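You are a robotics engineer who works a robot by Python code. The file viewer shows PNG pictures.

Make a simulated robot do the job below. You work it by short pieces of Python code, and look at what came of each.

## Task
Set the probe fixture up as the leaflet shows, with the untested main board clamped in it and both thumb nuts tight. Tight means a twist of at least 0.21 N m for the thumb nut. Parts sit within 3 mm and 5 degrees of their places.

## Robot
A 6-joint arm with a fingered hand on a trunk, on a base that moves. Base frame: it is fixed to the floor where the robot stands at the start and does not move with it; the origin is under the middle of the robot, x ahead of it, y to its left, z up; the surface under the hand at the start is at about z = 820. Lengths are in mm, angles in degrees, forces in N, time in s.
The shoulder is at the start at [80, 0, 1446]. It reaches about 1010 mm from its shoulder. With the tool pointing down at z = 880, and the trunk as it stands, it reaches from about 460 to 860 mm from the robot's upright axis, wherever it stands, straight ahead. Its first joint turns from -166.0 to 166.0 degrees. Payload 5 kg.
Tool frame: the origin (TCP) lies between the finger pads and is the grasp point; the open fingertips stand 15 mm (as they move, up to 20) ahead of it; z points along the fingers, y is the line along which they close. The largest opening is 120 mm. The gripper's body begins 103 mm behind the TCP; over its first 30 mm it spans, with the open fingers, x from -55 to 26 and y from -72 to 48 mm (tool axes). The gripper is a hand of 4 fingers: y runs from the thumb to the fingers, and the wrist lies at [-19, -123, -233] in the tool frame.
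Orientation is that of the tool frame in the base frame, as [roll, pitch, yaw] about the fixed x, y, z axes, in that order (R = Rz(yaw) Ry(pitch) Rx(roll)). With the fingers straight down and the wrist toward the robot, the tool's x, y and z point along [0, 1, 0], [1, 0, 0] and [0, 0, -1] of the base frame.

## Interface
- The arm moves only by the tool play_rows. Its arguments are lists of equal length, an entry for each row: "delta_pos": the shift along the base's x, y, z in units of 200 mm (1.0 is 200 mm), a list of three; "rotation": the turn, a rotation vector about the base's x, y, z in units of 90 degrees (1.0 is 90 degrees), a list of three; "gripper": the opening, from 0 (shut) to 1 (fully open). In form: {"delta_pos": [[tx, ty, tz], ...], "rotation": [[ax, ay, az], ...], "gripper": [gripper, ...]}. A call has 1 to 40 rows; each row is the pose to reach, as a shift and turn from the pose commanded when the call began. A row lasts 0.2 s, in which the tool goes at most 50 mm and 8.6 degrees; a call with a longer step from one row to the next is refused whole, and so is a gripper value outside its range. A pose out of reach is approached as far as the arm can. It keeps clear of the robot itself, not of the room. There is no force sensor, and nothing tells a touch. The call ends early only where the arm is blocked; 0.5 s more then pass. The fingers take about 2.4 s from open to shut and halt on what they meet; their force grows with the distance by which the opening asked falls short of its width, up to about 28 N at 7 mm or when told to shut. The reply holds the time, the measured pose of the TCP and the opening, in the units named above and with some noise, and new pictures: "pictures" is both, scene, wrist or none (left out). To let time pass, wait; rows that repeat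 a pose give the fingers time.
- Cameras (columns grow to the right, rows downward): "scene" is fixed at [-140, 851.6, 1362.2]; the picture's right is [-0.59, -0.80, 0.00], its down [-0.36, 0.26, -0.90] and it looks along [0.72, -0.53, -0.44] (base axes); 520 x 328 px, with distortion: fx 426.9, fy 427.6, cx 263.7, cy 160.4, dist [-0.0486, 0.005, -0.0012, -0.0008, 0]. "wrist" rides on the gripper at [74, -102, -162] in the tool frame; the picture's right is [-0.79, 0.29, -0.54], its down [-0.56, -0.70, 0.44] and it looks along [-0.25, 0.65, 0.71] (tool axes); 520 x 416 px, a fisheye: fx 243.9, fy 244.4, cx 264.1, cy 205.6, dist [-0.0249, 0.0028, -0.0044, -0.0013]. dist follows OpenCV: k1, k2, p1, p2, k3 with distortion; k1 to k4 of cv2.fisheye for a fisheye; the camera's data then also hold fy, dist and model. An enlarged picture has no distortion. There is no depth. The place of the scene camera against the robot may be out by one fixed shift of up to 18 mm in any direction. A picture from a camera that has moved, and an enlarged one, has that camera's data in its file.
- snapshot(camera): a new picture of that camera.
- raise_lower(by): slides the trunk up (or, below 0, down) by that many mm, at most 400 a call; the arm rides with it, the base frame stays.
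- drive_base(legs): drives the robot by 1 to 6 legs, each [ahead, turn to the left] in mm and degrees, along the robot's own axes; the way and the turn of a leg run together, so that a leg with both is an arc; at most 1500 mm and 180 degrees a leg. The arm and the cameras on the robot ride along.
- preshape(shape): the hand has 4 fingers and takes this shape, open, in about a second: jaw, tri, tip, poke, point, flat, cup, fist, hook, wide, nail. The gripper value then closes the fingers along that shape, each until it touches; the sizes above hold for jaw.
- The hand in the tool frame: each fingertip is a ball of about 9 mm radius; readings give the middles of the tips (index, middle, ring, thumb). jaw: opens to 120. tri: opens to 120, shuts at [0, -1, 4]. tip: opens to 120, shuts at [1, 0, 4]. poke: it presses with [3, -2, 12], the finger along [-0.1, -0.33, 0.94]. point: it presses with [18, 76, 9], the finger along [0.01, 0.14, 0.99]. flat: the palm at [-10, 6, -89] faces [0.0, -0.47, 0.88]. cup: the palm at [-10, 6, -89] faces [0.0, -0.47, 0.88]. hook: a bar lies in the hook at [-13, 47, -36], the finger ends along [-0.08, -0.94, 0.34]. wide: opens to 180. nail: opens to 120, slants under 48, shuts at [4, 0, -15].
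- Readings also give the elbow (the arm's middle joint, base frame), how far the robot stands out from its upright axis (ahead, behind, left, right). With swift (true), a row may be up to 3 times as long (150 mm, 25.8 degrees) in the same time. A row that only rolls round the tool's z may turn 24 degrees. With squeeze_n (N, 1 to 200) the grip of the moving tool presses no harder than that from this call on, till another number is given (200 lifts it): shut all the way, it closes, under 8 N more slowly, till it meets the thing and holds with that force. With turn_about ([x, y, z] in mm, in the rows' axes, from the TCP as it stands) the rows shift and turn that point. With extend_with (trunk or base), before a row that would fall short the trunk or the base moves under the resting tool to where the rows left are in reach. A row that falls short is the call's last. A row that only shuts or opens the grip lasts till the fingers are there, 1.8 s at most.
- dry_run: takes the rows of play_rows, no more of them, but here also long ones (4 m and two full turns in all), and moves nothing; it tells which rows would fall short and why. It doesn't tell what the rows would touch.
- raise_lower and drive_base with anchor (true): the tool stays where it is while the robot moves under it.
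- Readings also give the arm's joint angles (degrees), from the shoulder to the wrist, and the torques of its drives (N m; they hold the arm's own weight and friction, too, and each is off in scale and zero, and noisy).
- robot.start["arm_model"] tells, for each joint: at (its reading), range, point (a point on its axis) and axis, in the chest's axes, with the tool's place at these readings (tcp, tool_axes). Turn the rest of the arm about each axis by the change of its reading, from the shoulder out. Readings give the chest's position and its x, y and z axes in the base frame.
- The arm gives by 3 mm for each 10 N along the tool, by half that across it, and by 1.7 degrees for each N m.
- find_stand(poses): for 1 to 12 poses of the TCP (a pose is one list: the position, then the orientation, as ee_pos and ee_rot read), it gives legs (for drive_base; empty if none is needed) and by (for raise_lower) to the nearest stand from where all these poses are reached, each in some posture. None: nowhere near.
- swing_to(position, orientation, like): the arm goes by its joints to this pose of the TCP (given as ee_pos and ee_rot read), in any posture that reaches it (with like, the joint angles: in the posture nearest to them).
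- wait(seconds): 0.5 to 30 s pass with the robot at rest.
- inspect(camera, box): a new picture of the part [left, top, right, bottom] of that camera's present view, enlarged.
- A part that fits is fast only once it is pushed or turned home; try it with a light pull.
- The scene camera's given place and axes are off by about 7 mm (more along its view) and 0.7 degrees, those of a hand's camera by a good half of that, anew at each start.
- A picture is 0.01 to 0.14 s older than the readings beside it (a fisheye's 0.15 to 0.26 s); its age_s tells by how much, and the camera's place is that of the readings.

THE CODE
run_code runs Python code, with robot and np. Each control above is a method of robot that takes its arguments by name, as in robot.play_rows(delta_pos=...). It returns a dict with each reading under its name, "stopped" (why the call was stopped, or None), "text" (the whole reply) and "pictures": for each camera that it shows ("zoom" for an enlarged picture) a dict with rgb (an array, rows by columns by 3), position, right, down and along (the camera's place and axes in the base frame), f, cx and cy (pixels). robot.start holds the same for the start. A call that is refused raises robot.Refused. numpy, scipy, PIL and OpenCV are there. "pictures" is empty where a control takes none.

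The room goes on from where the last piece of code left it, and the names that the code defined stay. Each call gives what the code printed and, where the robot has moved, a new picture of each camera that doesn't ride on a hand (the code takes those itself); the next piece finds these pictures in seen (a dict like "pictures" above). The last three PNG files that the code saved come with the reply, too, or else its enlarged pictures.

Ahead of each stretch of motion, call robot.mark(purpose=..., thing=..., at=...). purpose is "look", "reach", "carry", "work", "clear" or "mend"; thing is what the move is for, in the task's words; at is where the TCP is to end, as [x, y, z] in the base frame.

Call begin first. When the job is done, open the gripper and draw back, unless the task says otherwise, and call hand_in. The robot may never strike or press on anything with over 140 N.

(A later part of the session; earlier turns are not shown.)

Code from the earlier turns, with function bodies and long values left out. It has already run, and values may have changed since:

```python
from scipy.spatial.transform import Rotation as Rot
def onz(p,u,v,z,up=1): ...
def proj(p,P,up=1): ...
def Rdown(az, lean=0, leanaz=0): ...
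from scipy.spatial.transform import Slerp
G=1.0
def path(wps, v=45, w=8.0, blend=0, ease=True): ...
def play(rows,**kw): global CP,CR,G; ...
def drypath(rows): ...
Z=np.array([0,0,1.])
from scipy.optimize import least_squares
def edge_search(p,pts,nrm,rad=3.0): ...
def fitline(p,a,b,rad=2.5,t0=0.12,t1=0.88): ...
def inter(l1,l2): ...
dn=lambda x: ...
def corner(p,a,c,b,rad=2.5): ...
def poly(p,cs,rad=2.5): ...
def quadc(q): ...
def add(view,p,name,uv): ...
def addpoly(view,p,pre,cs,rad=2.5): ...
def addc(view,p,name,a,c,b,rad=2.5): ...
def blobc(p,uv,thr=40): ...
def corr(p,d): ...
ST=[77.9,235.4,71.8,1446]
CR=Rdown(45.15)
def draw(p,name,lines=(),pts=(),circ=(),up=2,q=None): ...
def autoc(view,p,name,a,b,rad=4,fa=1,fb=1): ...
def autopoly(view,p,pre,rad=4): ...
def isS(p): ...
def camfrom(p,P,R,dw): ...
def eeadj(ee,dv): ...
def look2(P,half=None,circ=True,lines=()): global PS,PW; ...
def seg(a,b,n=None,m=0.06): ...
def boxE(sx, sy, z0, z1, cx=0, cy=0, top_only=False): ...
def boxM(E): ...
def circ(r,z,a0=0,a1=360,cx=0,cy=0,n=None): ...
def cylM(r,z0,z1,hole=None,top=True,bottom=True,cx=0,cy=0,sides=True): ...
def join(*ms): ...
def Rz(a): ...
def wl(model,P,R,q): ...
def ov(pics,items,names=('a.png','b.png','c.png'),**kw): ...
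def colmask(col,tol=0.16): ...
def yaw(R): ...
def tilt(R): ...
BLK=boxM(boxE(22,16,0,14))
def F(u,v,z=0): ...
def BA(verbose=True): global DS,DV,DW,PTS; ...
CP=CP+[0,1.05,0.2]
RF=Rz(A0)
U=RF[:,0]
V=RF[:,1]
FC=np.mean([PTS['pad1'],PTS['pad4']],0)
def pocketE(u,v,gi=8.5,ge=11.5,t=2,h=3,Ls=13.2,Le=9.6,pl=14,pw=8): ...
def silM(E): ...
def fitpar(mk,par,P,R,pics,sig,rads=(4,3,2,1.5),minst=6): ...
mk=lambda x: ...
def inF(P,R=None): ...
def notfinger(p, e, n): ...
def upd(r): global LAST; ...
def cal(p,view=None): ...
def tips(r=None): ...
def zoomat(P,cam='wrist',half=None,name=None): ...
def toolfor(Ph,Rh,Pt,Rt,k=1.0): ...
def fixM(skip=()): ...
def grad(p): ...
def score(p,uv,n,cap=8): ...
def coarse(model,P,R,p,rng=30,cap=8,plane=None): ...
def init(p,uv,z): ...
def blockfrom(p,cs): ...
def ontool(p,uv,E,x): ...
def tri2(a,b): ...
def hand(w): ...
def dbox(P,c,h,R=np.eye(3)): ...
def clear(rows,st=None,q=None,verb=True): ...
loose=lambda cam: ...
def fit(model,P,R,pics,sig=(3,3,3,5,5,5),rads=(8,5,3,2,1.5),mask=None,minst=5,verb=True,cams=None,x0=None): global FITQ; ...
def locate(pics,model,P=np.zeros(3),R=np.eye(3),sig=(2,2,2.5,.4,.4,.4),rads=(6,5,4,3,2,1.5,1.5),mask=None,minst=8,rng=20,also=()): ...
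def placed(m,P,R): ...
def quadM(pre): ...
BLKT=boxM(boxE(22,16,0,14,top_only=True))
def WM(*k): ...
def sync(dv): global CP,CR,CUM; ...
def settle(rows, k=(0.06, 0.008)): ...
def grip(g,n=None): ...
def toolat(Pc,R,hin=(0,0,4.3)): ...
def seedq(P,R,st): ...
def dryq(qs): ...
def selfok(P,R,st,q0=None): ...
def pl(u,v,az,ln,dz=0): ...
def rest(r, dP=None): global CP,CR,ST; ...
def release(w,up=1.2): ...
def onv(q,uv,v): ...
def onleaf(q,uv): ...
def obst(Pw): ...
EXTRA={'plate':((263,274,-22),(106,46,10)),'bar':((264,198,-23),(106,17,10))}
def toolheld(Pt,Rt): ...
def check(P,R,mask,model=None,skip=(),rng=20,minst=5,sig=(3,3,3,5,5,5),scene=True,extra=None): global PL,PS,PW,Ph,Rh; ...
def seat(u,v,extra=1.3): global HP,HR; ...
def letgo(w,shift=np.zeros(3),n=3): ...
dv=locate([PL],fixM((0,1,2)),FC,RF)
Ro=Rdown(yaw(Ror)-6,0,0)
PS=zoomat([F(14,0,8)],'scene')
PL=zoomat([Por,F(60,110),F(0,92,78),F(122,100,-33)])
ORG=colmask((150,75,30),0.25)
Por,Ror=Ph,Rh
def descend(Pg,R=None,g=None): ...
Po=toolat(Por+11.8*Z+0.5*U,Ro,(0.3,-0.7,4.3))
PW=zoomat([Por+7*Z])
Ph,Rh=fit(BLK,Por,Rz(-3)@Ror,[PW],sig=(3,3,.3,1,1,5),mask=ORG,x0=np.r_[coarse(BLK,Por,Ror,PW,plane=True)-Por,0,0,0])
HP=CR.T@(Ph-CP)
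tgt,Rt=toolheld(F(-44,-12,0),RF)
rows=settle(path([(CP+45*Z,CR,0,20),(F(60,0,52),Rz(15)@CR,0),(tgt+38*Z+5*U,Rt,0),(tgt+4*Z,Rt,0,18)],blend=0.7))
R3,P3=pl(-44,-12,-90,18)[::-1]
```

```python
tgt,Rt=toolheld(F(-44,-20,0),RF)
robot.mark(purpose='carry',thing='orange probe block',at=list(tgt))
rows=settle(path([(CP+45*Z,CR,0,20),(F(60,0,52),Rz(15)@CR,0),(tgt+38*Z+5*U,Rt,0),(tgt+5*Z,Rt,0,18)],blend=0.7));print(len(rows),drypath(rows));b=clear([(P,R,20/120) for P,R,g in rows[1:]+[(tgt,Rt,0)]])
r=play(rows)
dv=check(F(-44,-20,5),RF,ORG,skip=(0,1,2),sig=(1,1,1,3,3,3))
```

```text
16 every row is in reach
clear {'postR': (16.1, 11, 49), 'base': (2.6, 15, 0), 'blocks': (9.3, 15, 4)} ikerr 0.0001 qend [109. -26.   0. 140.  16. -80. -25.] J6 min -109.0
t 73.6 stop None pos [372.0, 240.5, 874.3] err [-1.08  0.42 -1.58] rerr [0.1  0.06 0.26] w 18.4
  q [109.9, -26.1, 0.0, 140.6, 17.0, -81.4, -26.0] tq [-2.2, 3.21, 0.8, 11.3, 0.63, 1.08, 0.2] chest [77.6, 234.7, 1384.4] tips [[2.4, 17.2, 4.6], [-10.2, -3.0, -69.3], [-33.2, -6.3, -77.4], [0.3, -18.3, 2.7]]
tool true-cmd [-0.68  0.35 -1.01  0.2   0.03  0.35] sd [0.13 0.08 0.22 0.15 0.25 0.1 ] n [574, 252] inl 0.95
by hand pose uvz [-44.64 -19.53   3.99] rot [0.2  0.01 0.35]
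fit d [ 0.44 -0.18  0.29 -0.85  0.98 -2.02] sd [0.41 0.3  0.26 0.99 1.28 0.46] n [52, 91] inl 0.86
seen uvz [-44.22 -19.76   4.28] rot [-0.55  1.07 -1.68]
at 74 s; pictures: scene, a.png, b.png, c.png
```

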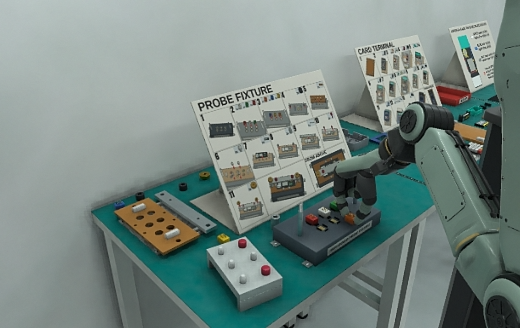

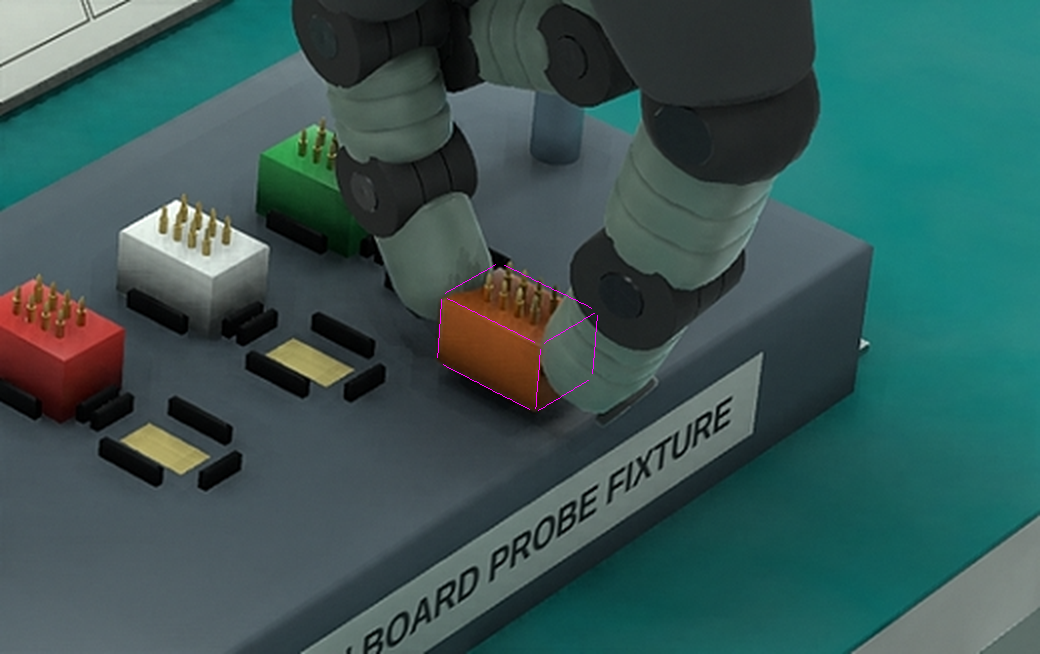

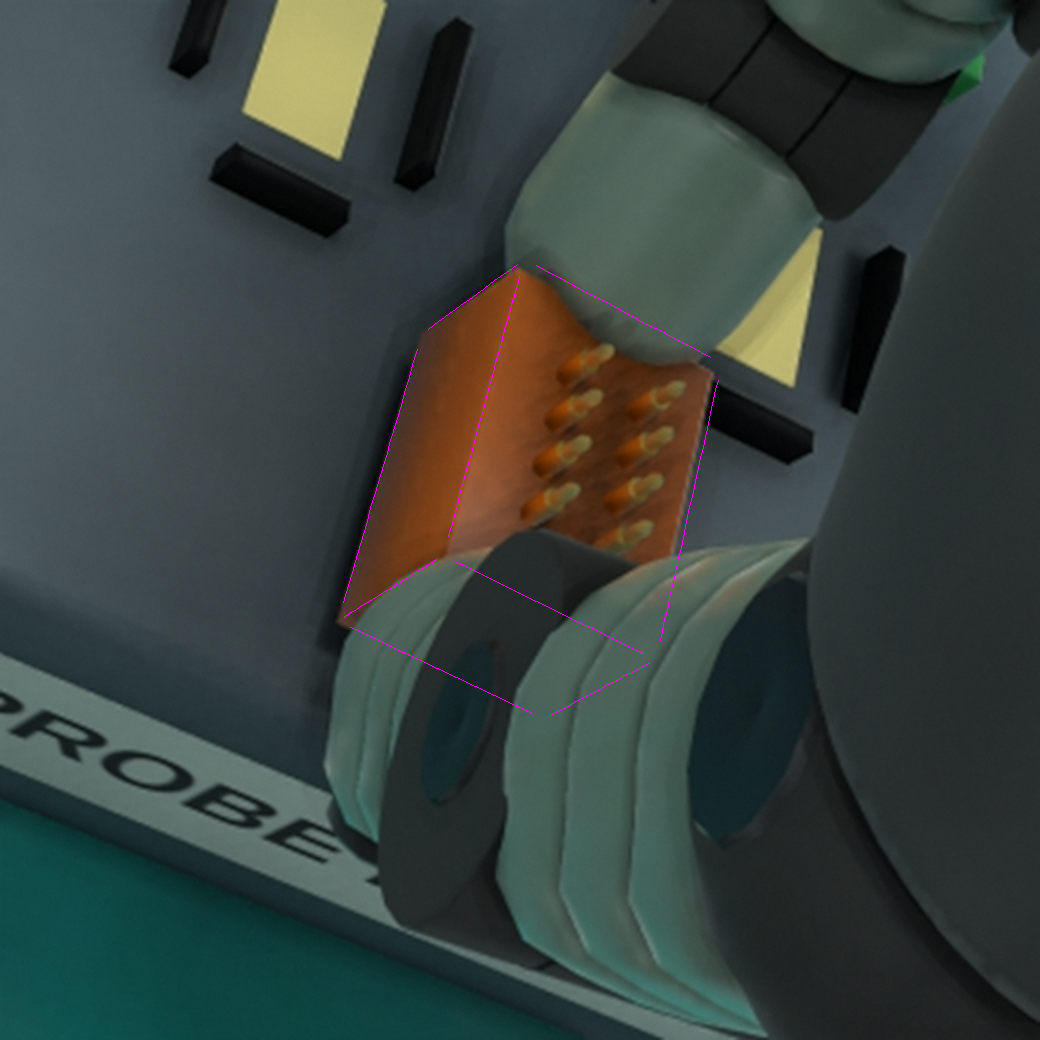

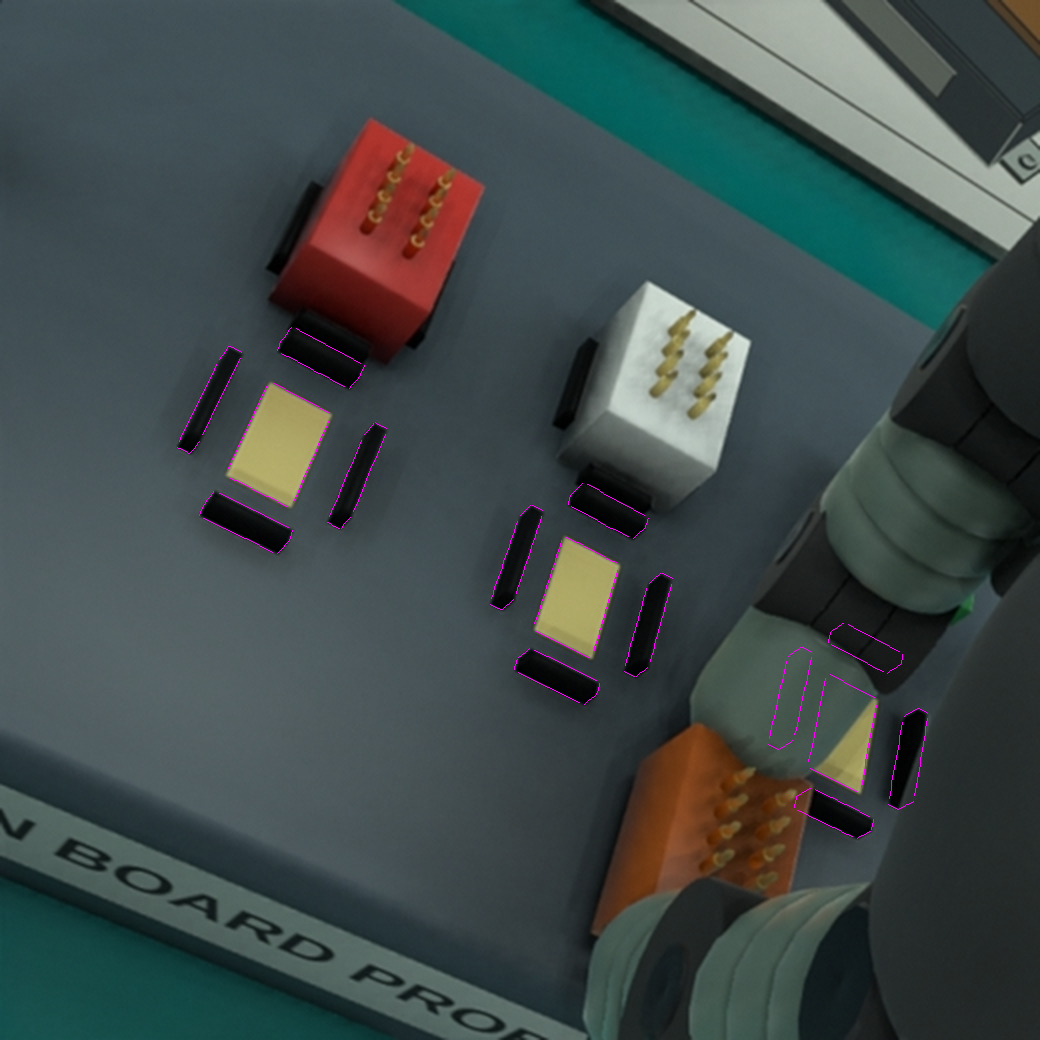

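```python
sync(dv);Por=Ph-[0,0,Ph[2]-FC[2]];Ror=Rz(yaw(Rh))
r=play([(CP-3.2*Z,CR,0),(CP-4.5*Z,CR,0),(CP-4.8*Z,CR,0)])
r=grip(33/120)
R3=Rdown(yaw(Ror)-90,18,yaw(Ror));P3=toolat(Por+11.6*Z,R3,(0.3,-0.9,4.3))
robot.mark(purpose='reach',thing='orange probe block',at=list(P3))
rows=settle(path([(CP+7*Z,Rz(-8)@CR,33/120,8),(P3+7*Z,R3,31/120)],blend=0.5));print(len(rows),drypath(rows));b=clear(rows+[(P3,R3,28/120)])
r=play(rows)
PW=zoomat([Por+7*Z]);PS=zoomat([Por+7*Z],'scene');PL=zoomat([F(u,v) for u in(-30,30) for v in (-55,55)]);dv=locate([PL,PW],fixM((0,1,2)),FC,RF)
Ph,Rh=fit(BLK,Por,Ror,[PW,PS],sig=(2,2,.01,.01,.01,4),mask=ORG,x0=np.r_[coarse(BLK,Por,Ror,PW,plane=True,rng=20)-Por,0,0,0]);print(inF(Ph,Rh));ov([PS,PW,PL],[(BLK,Ph,Rh),(fixM((0,1,2)),FC,RF)])
```

```text
t 74.3 stop None pos [372.2, 239.6, 871.3] err [-0.2  -0.83  1.23] rerr [-0.   -0.16 -0.09] w 18.4
  q [110.0, -26.3, 0.0, 140.0, 17.1, -80.7, -26.4] tq [-1.94, 1.99, 0.77, 11.05, 0.63, 0.95, 0.21] chest [77.8, 234.5, 1384.4] tips [[2.4, 17.2, 4.6], [-10.2, -3.0, -69.3], [-33.2, -6.3, -77.4], [0.3, -18.3, 2.7]]
t 76.0 stop None pos [372.0, 239.9, 871.2] err [-0.4  -0.53  1.13] rerr [ 0.1  -0.07 -0.09] w 33.2
  q [110.0, -26.3, 0.0, 140.0, 17.1, -80.7, -26.4] tq [-1.51, 3.14, 0.92, 11.07, 0.61, 1.06, 0.14] chest [77.7, 234.6, 1384.4] tips [[1.0, 26.1, 5.2], [-11.1, -4.2, -56.8], [-33.5, -9.8, -65.9], [0.4, -27.0, 3.1]]
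14 every row is in reach
clear {'postR': (14.2, 1, 49), 'base': (1.8, 14, 15), 'blocks': (6.4, 0, 3)} ikerr 0.0001 qend [ 67. -26.   0. 137. -40. -97.  95.] J6 min -98.0
t 79.1 stop None pos [371.8, 238.3, 877.1] err [-0.1  -1.09 -0.29] rerr [-0.47 -0.04 -0.01] w 29.1
  q [66.7, -26.2, 0.0, 137.8, -40.2, -98.1, 94.3] tq [-1.43, 2.66, 0.85, 10.37, -1.18, 0.43, 0.07] chest [77.7, 234.5, 1384.4] tips [[1.7, 23.9, 5.4], [-11.0, -4.4, -56.2], [-32.7, -9.8, -64.3], [0.1, -25.2, 4.3]]
tool true-cmd [ 1.26 -0.44  0.09  0.02 -0.03 -0.06] sd [0.11 0.07 0.26 0.18 0.28 0.04] n [711, 366] inl 1.00
fit d [-0.23 -0.63  0.    0.    0.   -0.34] sd [0.04 0.06 0.01 0.01 0.01 0.32] n [113, 101] inl 0.86
uvz [-44.51 -20.36   0.  ] rot [ 0.    0.   -2.02]
at 79 s; pictures: scene, a.png, b.png, c.png
```

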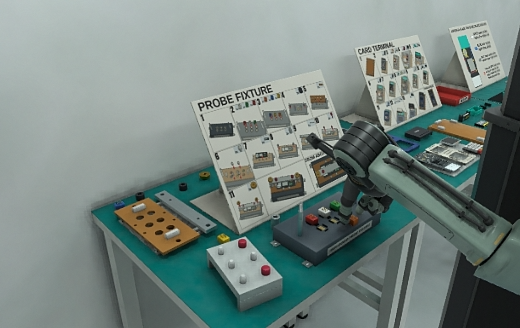

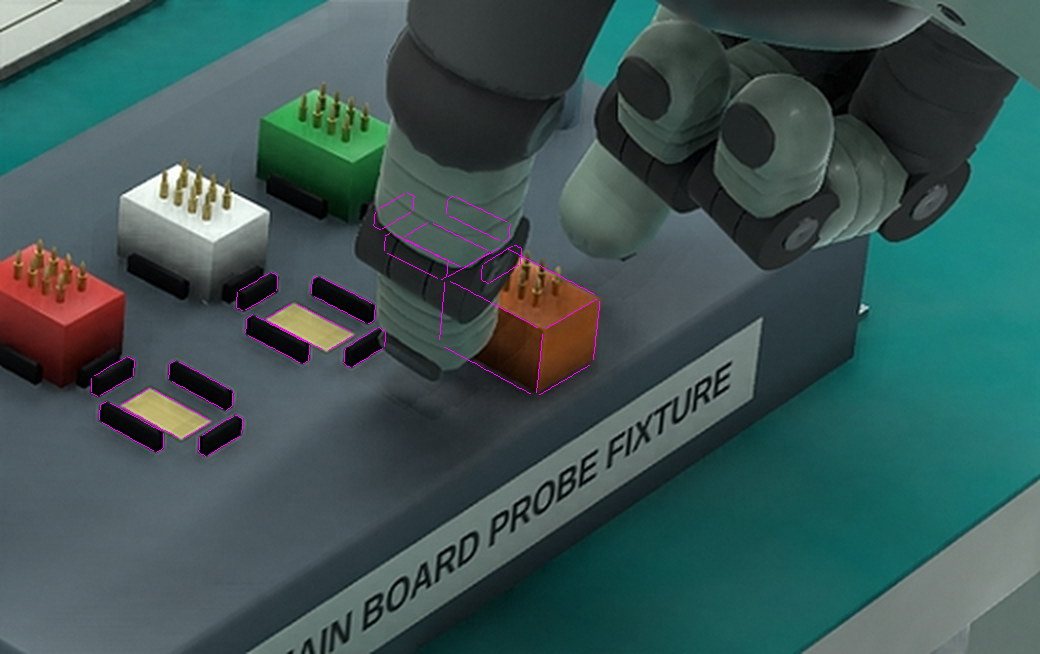

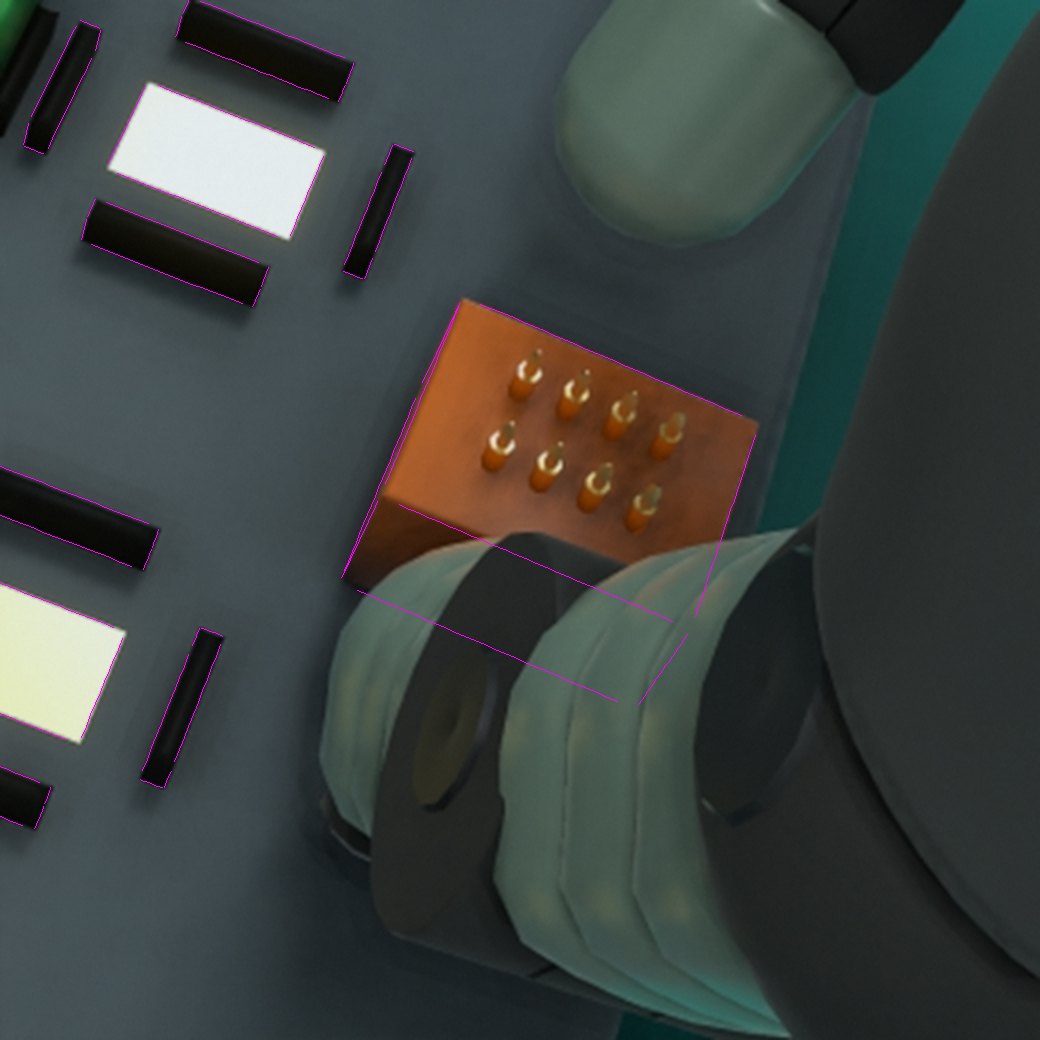

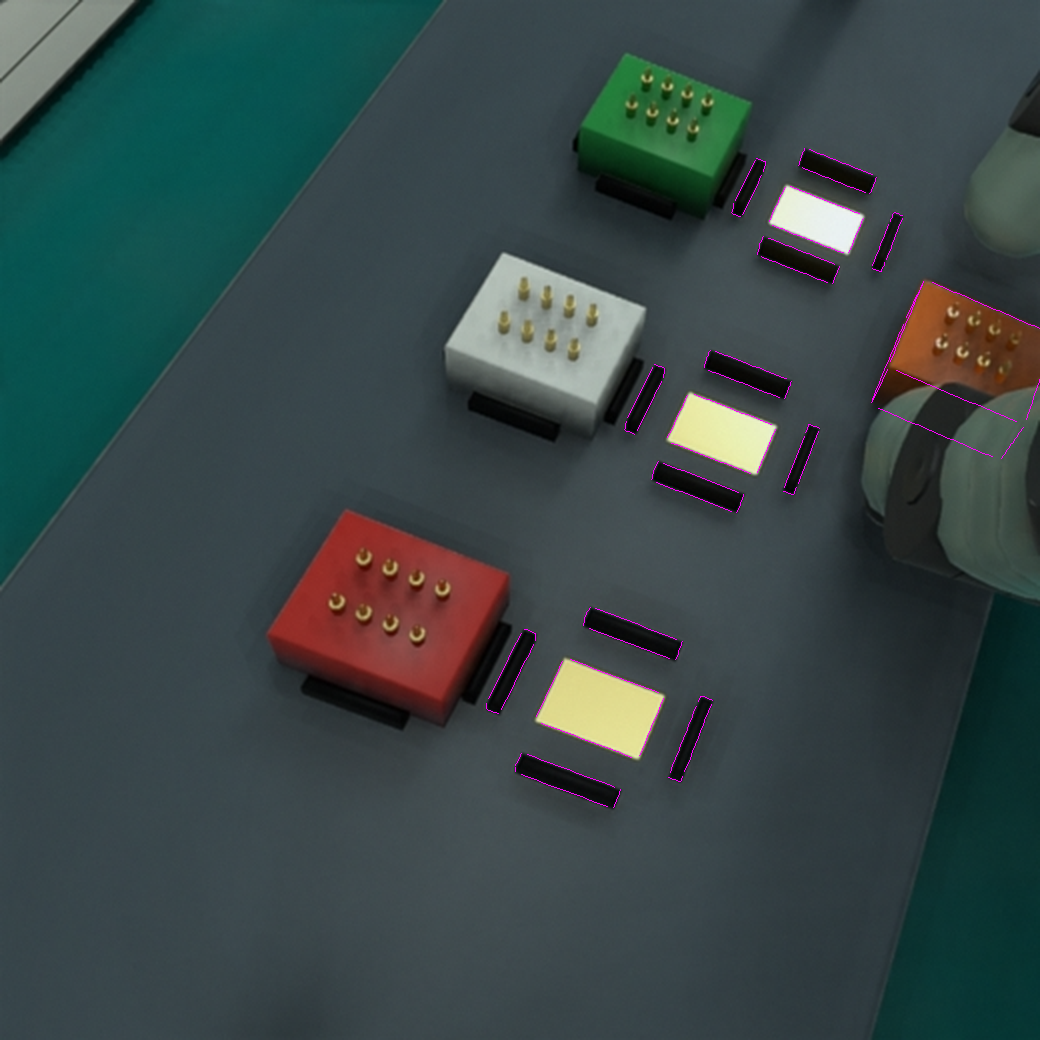

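```python
INP={}
def learn(name,u,v,pics):
    P,R=fit(BLKT,F(u,v,-0.3),RF,pics,sig=(.6,.6,.3,.01,.01,1.5),rads=(4,3,2,1.5),verb=False);INP[name]=(RF.T@(P-FC),RF.T@R);print(name,inF(P,R),FITQ)
for nm,u,v in (('red',14,40),('white',14,0),('green',14,-40)): learn(nm,u,v,[PL,PS])
def inpM(): return join(*[placed(BLKT,P,R) for P,R in INP.values()])
sync(dv);Por,Ror=Ph,Rh
R3=Rdown(yaw(Ror)-90,18,yaw(Ror));P3=toolat(Por+11.4*Z,R3,(0.6,-0.9,4.3))
r=play([(P3+2.5*Z,R3,G),(P3+0.4*Z,R3,G),(P3,R3,G)]);r=grip(0,10)
PW=zoomat([Por+7*Z]);Ph,Rh=fit(BLK,Por,Ror,[PW],sig=(3,3,.3,1,1,5),mask=ORG,x0=np.r_[coarse(BLK,Por,Ror,PW,plane=True,rng=20)-Por,0,0,0]);HP=CR.T@(Ph-CP);HR=CR.T@Rh;print(HP,inF(Ph,Rh))
tgt,Rt=toolheld(F(-14,-40,5.6),RF)
robot.mark(purpose='carry',thing='orange probe block',at=list(tgt-5.6*Z))
rows=settle(path([(CP+11*Z,CR,0,8),(tgt+6*Z,Rt,0,20),(tgt,Rt,0,5)],blend=0.4));print(len(rows),drypath(rows));b=clear([(P,R,14/120) for P,R,g in rows+[(tgt-6*Z,Rt,0)]])
r=play(rows)
dv=check(F(-14,-40,5.6),RF,ORG,skip=(0,1,2),sig=(1,1,.6,3,3,3),extra=inpM())
```

```text
red uvz [13.97 40.1  -0.29] rot [ 0.    0.   -0.54] sd [0.09 0.08 0.16 0.01 0.01 0.54] n [94, 65] inl 1.00
white uvz [13.85  0.1  -0.33] rot [0.   0.   0.03] sd [0.1  0.12 0.16 0.01 0.01 0.61] n [94, 82] inl 1.00
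green uvz [ 13.85 -40.01  -0.39] rot [ 0.    0.   -0.14] sd [0.12 0.17 0.18 0.01 0.01 0.75] n [94, 63] inl 0.99
t 79.8 stop None pos [369.9, 238.9, 870.4] err [-1.48  0.15  0.3 ] rerr [-0.39  0.07 -0.14] w 29.2
  q [66.5, -26.5, 0.0, 136.8, -40.3, -97.6, 95.6] tq [-1.71, 1.47, 0.84, 10.4, -1.27, 0.46, 0.14] chest [77.8, 234.6, 1384.4] tips [[1.7, 23.9, 5.4], [-11.0, -4.4, -56.2], [-32.7, -9.8, -64.3], [0.4, -26.1, 3.5]]
t 81.3 stop None pos [369.8, 238.9, 870.5] err [-1.58  0.15  0.4 ] rerr [-0.39  0.07 -0.14] w 11.0
  q [66.5, -26.5, 0.0, 136.8, -40.3, -97.6, 95.6] tq [-1.87, 1.9, 0.7, 10.64, -1.25, 0.43, 0.11] chest [77.7, 234.5, 1384.4] tips [[1.8, 11.9, 4.8], [-10.8, -3.7, -61.8], [-32.5, -7.6, -71.6], [-1.6, -17.3, 2.6]]
fit d [-0.68  0.93 -0.01 -0.09  0.66  2.85] sd [0.13 0.29 0.3  0.84 0.61 0.47] n [81] inl 0.70
[-3.51 -1.87 14.96] uvz [-45.09 -19.37  -0.01] rot [-0.03  0.67  0.83]
8 every row is in reach
clear {'postR': (13.1, 8, 6), 'base': (1.1, 8, 15), 'blocks': (6.5, 8, 15)} ikerr 0.0001 qend [ 73. -22.   0. 134. -38. -95.  91.] J6 min -99.0
t 83.1 stop None pos [402.3, 220.9, 874.7] err [-1.91 -0.48 -0.99] rerr [-0.08  0.36  0.11] w 7.9
  q [73.4, -21.6, 0.0, 134.8, -38.3, -95.8, 89.5] tq [-1.67, 3.73, 0.67, 10.62, -1.15, 0.66, 0.09] chest [77.8, 234.5, 1384.4] tips [[3.1, 12.1, 6.3], [-11.0, -2.9, -69.9], [-31.9, -5.6, -78.0], [0.3, -16.9, 2.8]]
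tool true-cmd [0.14 0.85 0.29 0.24 0.35 0.16] sd [0.06 0.05 0.14 0.16 0.19 0.04] n [799, 230] inl 0.94
by hand pose uvz [-13.87 -39.09   5.89] rot [0.28 0.32 0.16]
fit d [-0.29 -0.38 -0.02  1.01  2.94  1.99] sd [0.09 0.33 0.26 1.17 0.44 0.48] n [77, 71] inl 0.76
seen uvz [-14.2  -39.43   5.87] rot [1.58 3.15 2.15]
at 83 s; pictures: scene, a.png, b.png, c.png
```

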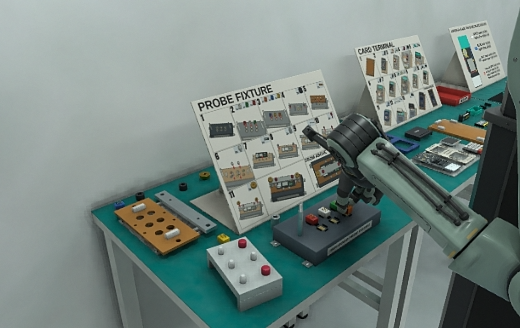

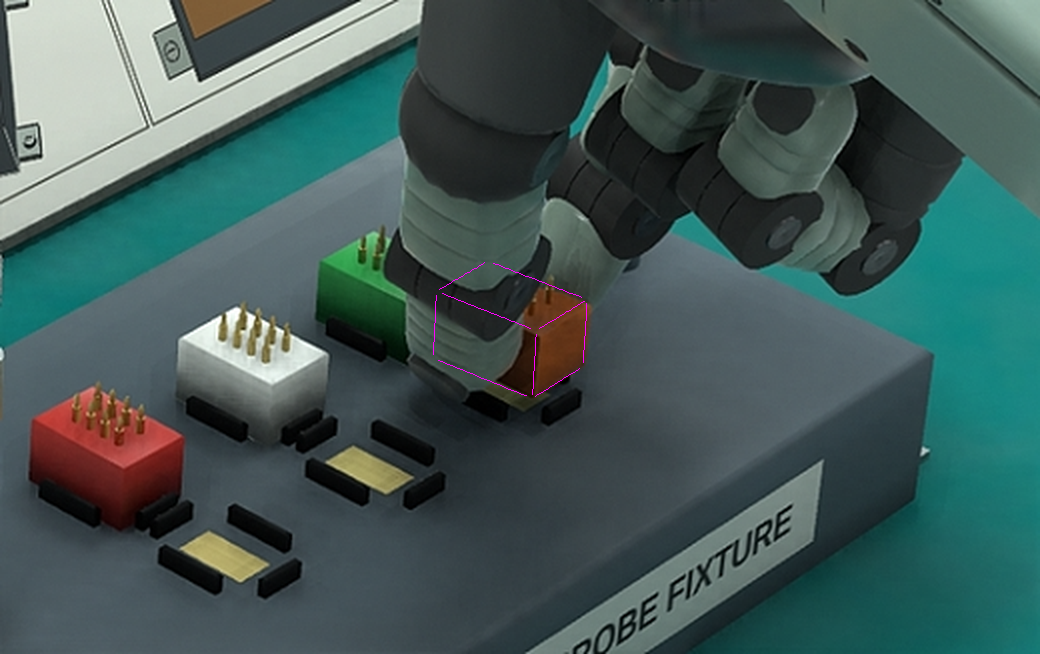

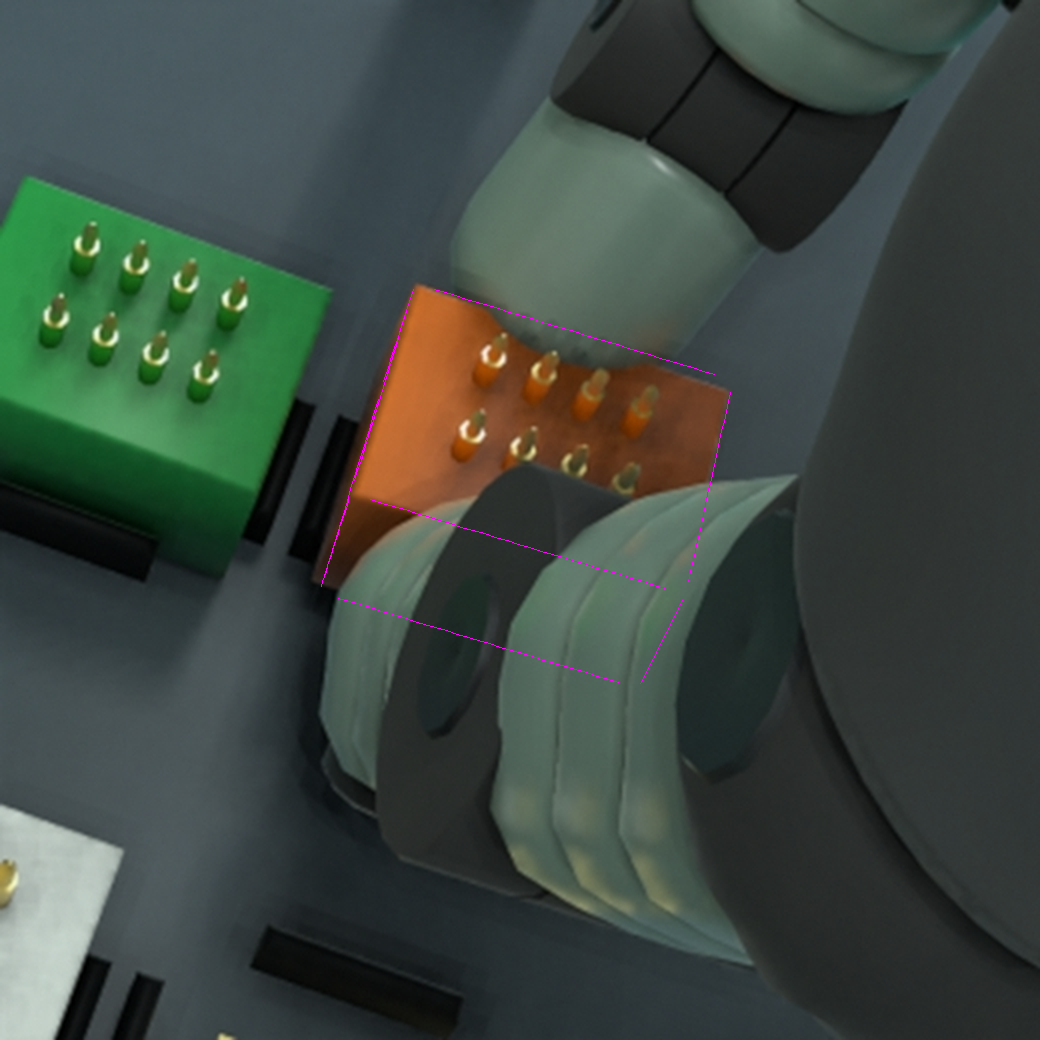

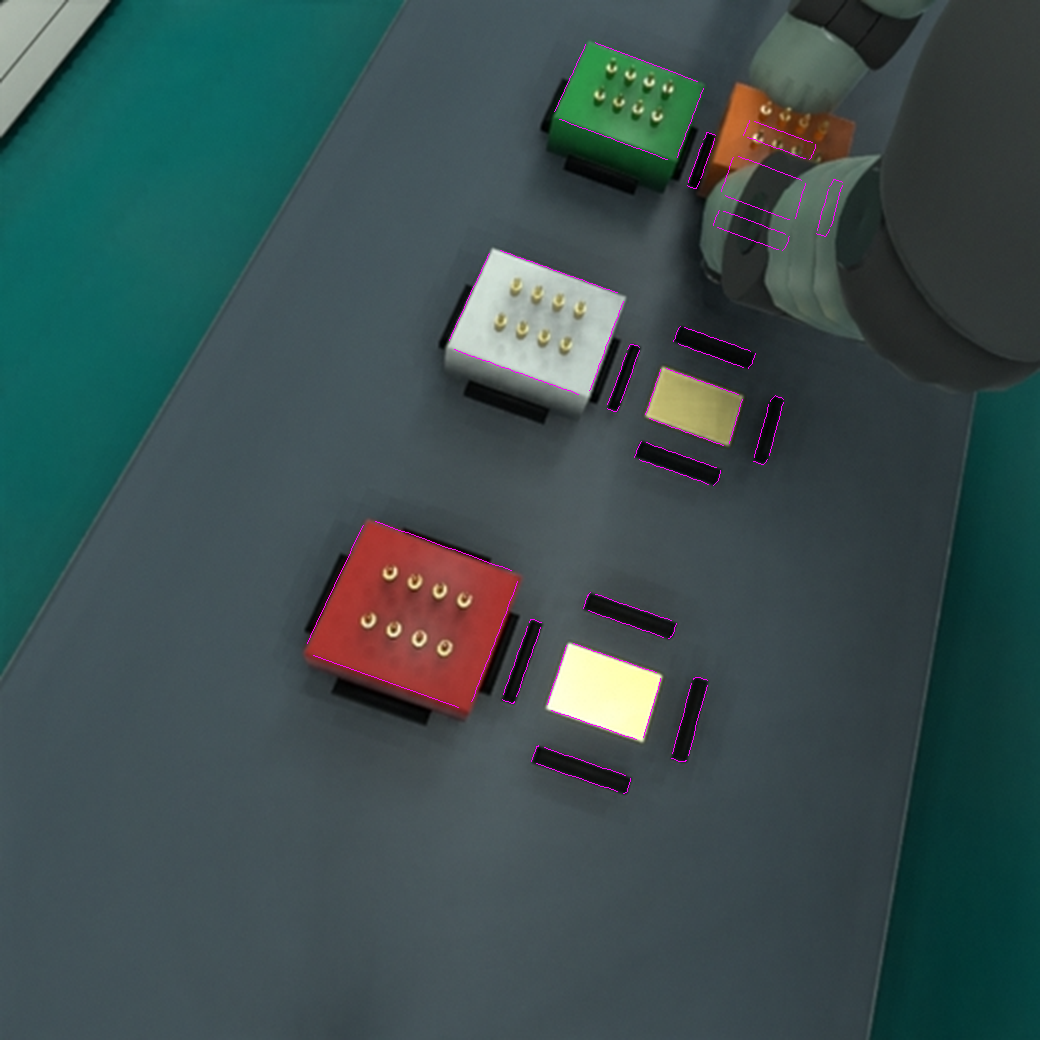

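```python
q=cal(PW);Pg_,Rg_=INP['green'];Pg_=FC+RF@Pg_;Rg_=RF@Rg_
col=[(87,247),(136,266),(185,285),(235,304),(55,320),(105,339),(155,358),(206,377)]
for z in (16.5,17,17.5): print(z,[(Rg_.T@(onz(q,*uv,Pg_[2]+z,2)-Pg_))[:2].round(1).tolist() for uv in col])
def fitpts(M,uvs,pics,P,R,sig=(2,2,2,5,5,5)):
    sig=np.array(sig)
    def res(x):
        Rc=Rot.from_rotvec(np.radians(x[3:])).as_matrix()@R
        return np.concatenate([(proj(cal(p),np.array(m)@Rc.T+P+x[:3],2)-np.array(uv)).ravel()/2 for m,uv,p in zip(M,uvs,pics)]+[x/sig])
    s=least_squares(res,np.zeros(6));print('res',np.abs(s.fun[:-6]).max().round(1),np.sqrt(np.diag(np.linalg.inv(s.jac.T@s.jac))));return P+s.x[:3],Rot.from_rotvec(np.radians(s.x[3:])).as_matrix()@R
Mw=[(11,-8,14),(-11,-8,14),(11,8,14),(11,8,0)];uw=[(417,284),(731,392),(355,493),(313,579)]
Ms=[(-11,8,14),(-11,8,0),(-11,-8,14),(-11,-8,0)];us=[(536,331),(532,397),(589,301),(584,366)]
P5,R5=fitpts([Mw,Ms],[uw,us],[PW,PS],F(-14,-40,5.6),RF);print(inF(P5,R5))
P6,R6=fit(BLK,P5,R5,[PW,PS],mask=ORG,rads=(2.5,2,1.5),sig=(1,1,1,3,3,3));print(inF(P6,R6));ov([PS,PW],[(BLK,P6,R6)])
```

```text
16.5 [[5.0, -3.0], [1.5, -3.0], [-1.9, -2.9], [-5.4, -2.9], [5.0, 2.7], [1.5, 2.7], [-1.9, 2.8], [-5.4, 2.8]]
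17 [[4.9, -2.8], [1.5, -2.7], [-1.9, -2.7], [-5.4, -2.6], [4.9, 3.0], [1.5, 3.0], [-1.9, 3.0], [-5.4, 3.0]]
17.5 [[4.9, -2.5], [1.5, -2.4], [-1.9, -2.4], [-5.4, -2.4], [4.9, 3.2], [1.5, 3.3], [-2.0, 3.3], [-5.4, 3.3]]
res 2.2 [0.13 0.2  0.26 0.64 0.63 0.41]
uvz [-13.65 -39.58   5.99] rot [-0.36  0.34  1.58]
fit d [ 0.16  0.18 -0.22  1.21 -0.12  0.25] sd [0.14 0.43 0.26 1.3  0.64 0.43] n [74, 46] inl 0.78
uvz [-13.48 -39.42   5.77] rot [0.83 0.08 1.83]
at 83 s; pictures: a.png, b.png
```

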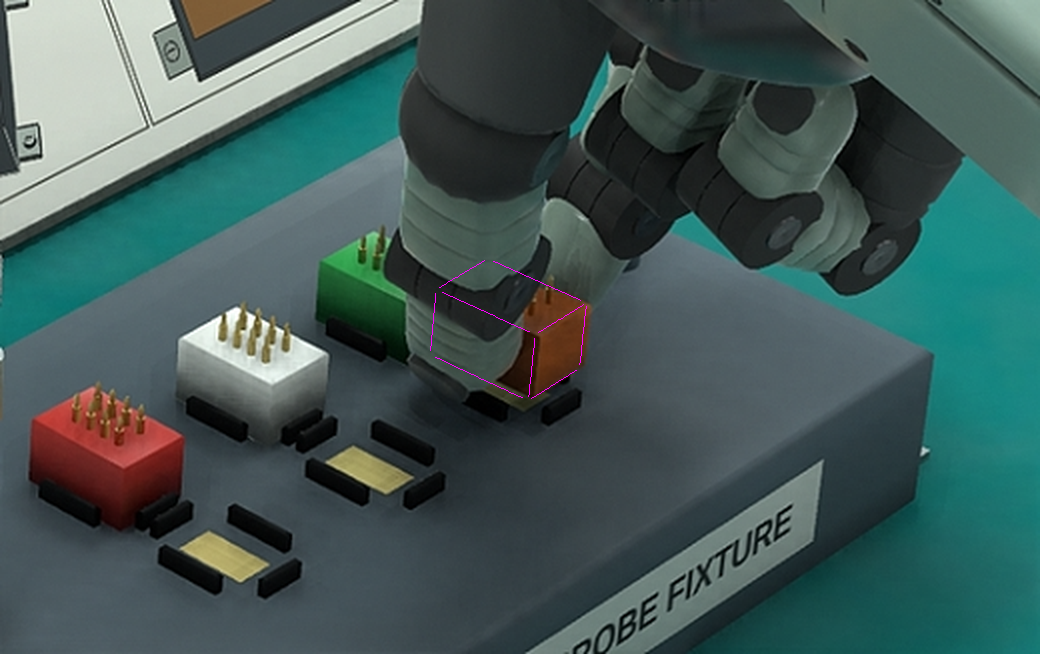

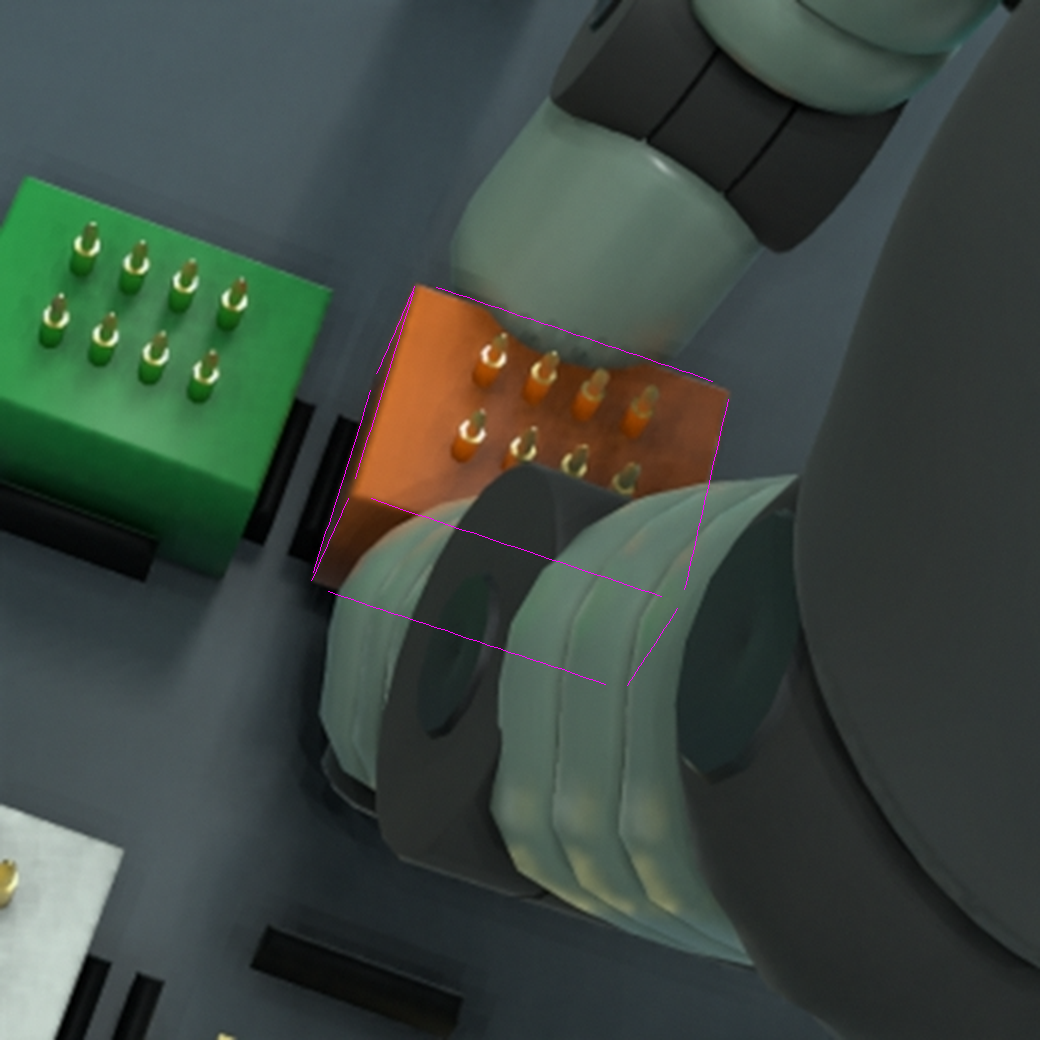

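```python
def seat(u,v,extra=1.0,k=0.5):
    global HP,HR
    HP=CR.T@(Ph-CP);HR=CR.T@Rh;h=Ph[2]-FC[2];P1,R1=toolfor(Ph,Rh,F(u,v,h),RF,k);D=h+extra
    return play([(P1-max(0,h-4.6)*Z,R1,0),(P1-(h-2.6)*Z,R1,0),(P1-(h-0.3)*Z,R1,0),(P1-D*0.98*Z,R1,0),(P1-D*Z,R1,0)])
sync(dv);Ph,Rh=P5,R5
r=seat(-14,-40,0.8)
dv=check(F(-14,-40,0),RF,ORG,skip=(0,1,2),sig=(1,1,1.5,1.5,1.5,2),extra=inpM())
```

```text
t 84.2 stop None pos [402.0, 220.4, 870.1] err [-1.96 -1.38  0.92] rerr [-0.69 -0.33 -0.24] w 8.1
  q [72.5, -21.4, 0.0, 133.6, -39.1, -96.2, 92.2] tq [-1.13, 3.77, 0.7, 9.66, -1.35, 0.71, 0.17] chest [76.9, 234.7, 1385.1] tips [[3.6, 11.7, 5.9], [-11.0, -2.9, -69.9], [-31.9, -5.6, -78.0], [0.6, -18.0, 3.9]]
tool true-cmd [ 0.24 -0.79  1.23 -0.09  0.24 -0.2 ] sd [0.04 0.05 0.16 0.16 0.19 0.04] n [817, 205] inl 0.94
by hand pose uvz [-13.9  -40.83   0.43] rot [-0.24  0.42 -0.2 ]
fit d [-0.22  0.25 -0.88  0.33  1.65 -1.02] sd [0.09 0.25 0.27 1.12 0.46 0.36] n [90, 64] inl 0.86
seen uvz [-14.09 -40.56  -0.45] rot [ 0.25  2.03 -1.21]
at 84 s; pictures: scene, a.png, b.png, c.png
```

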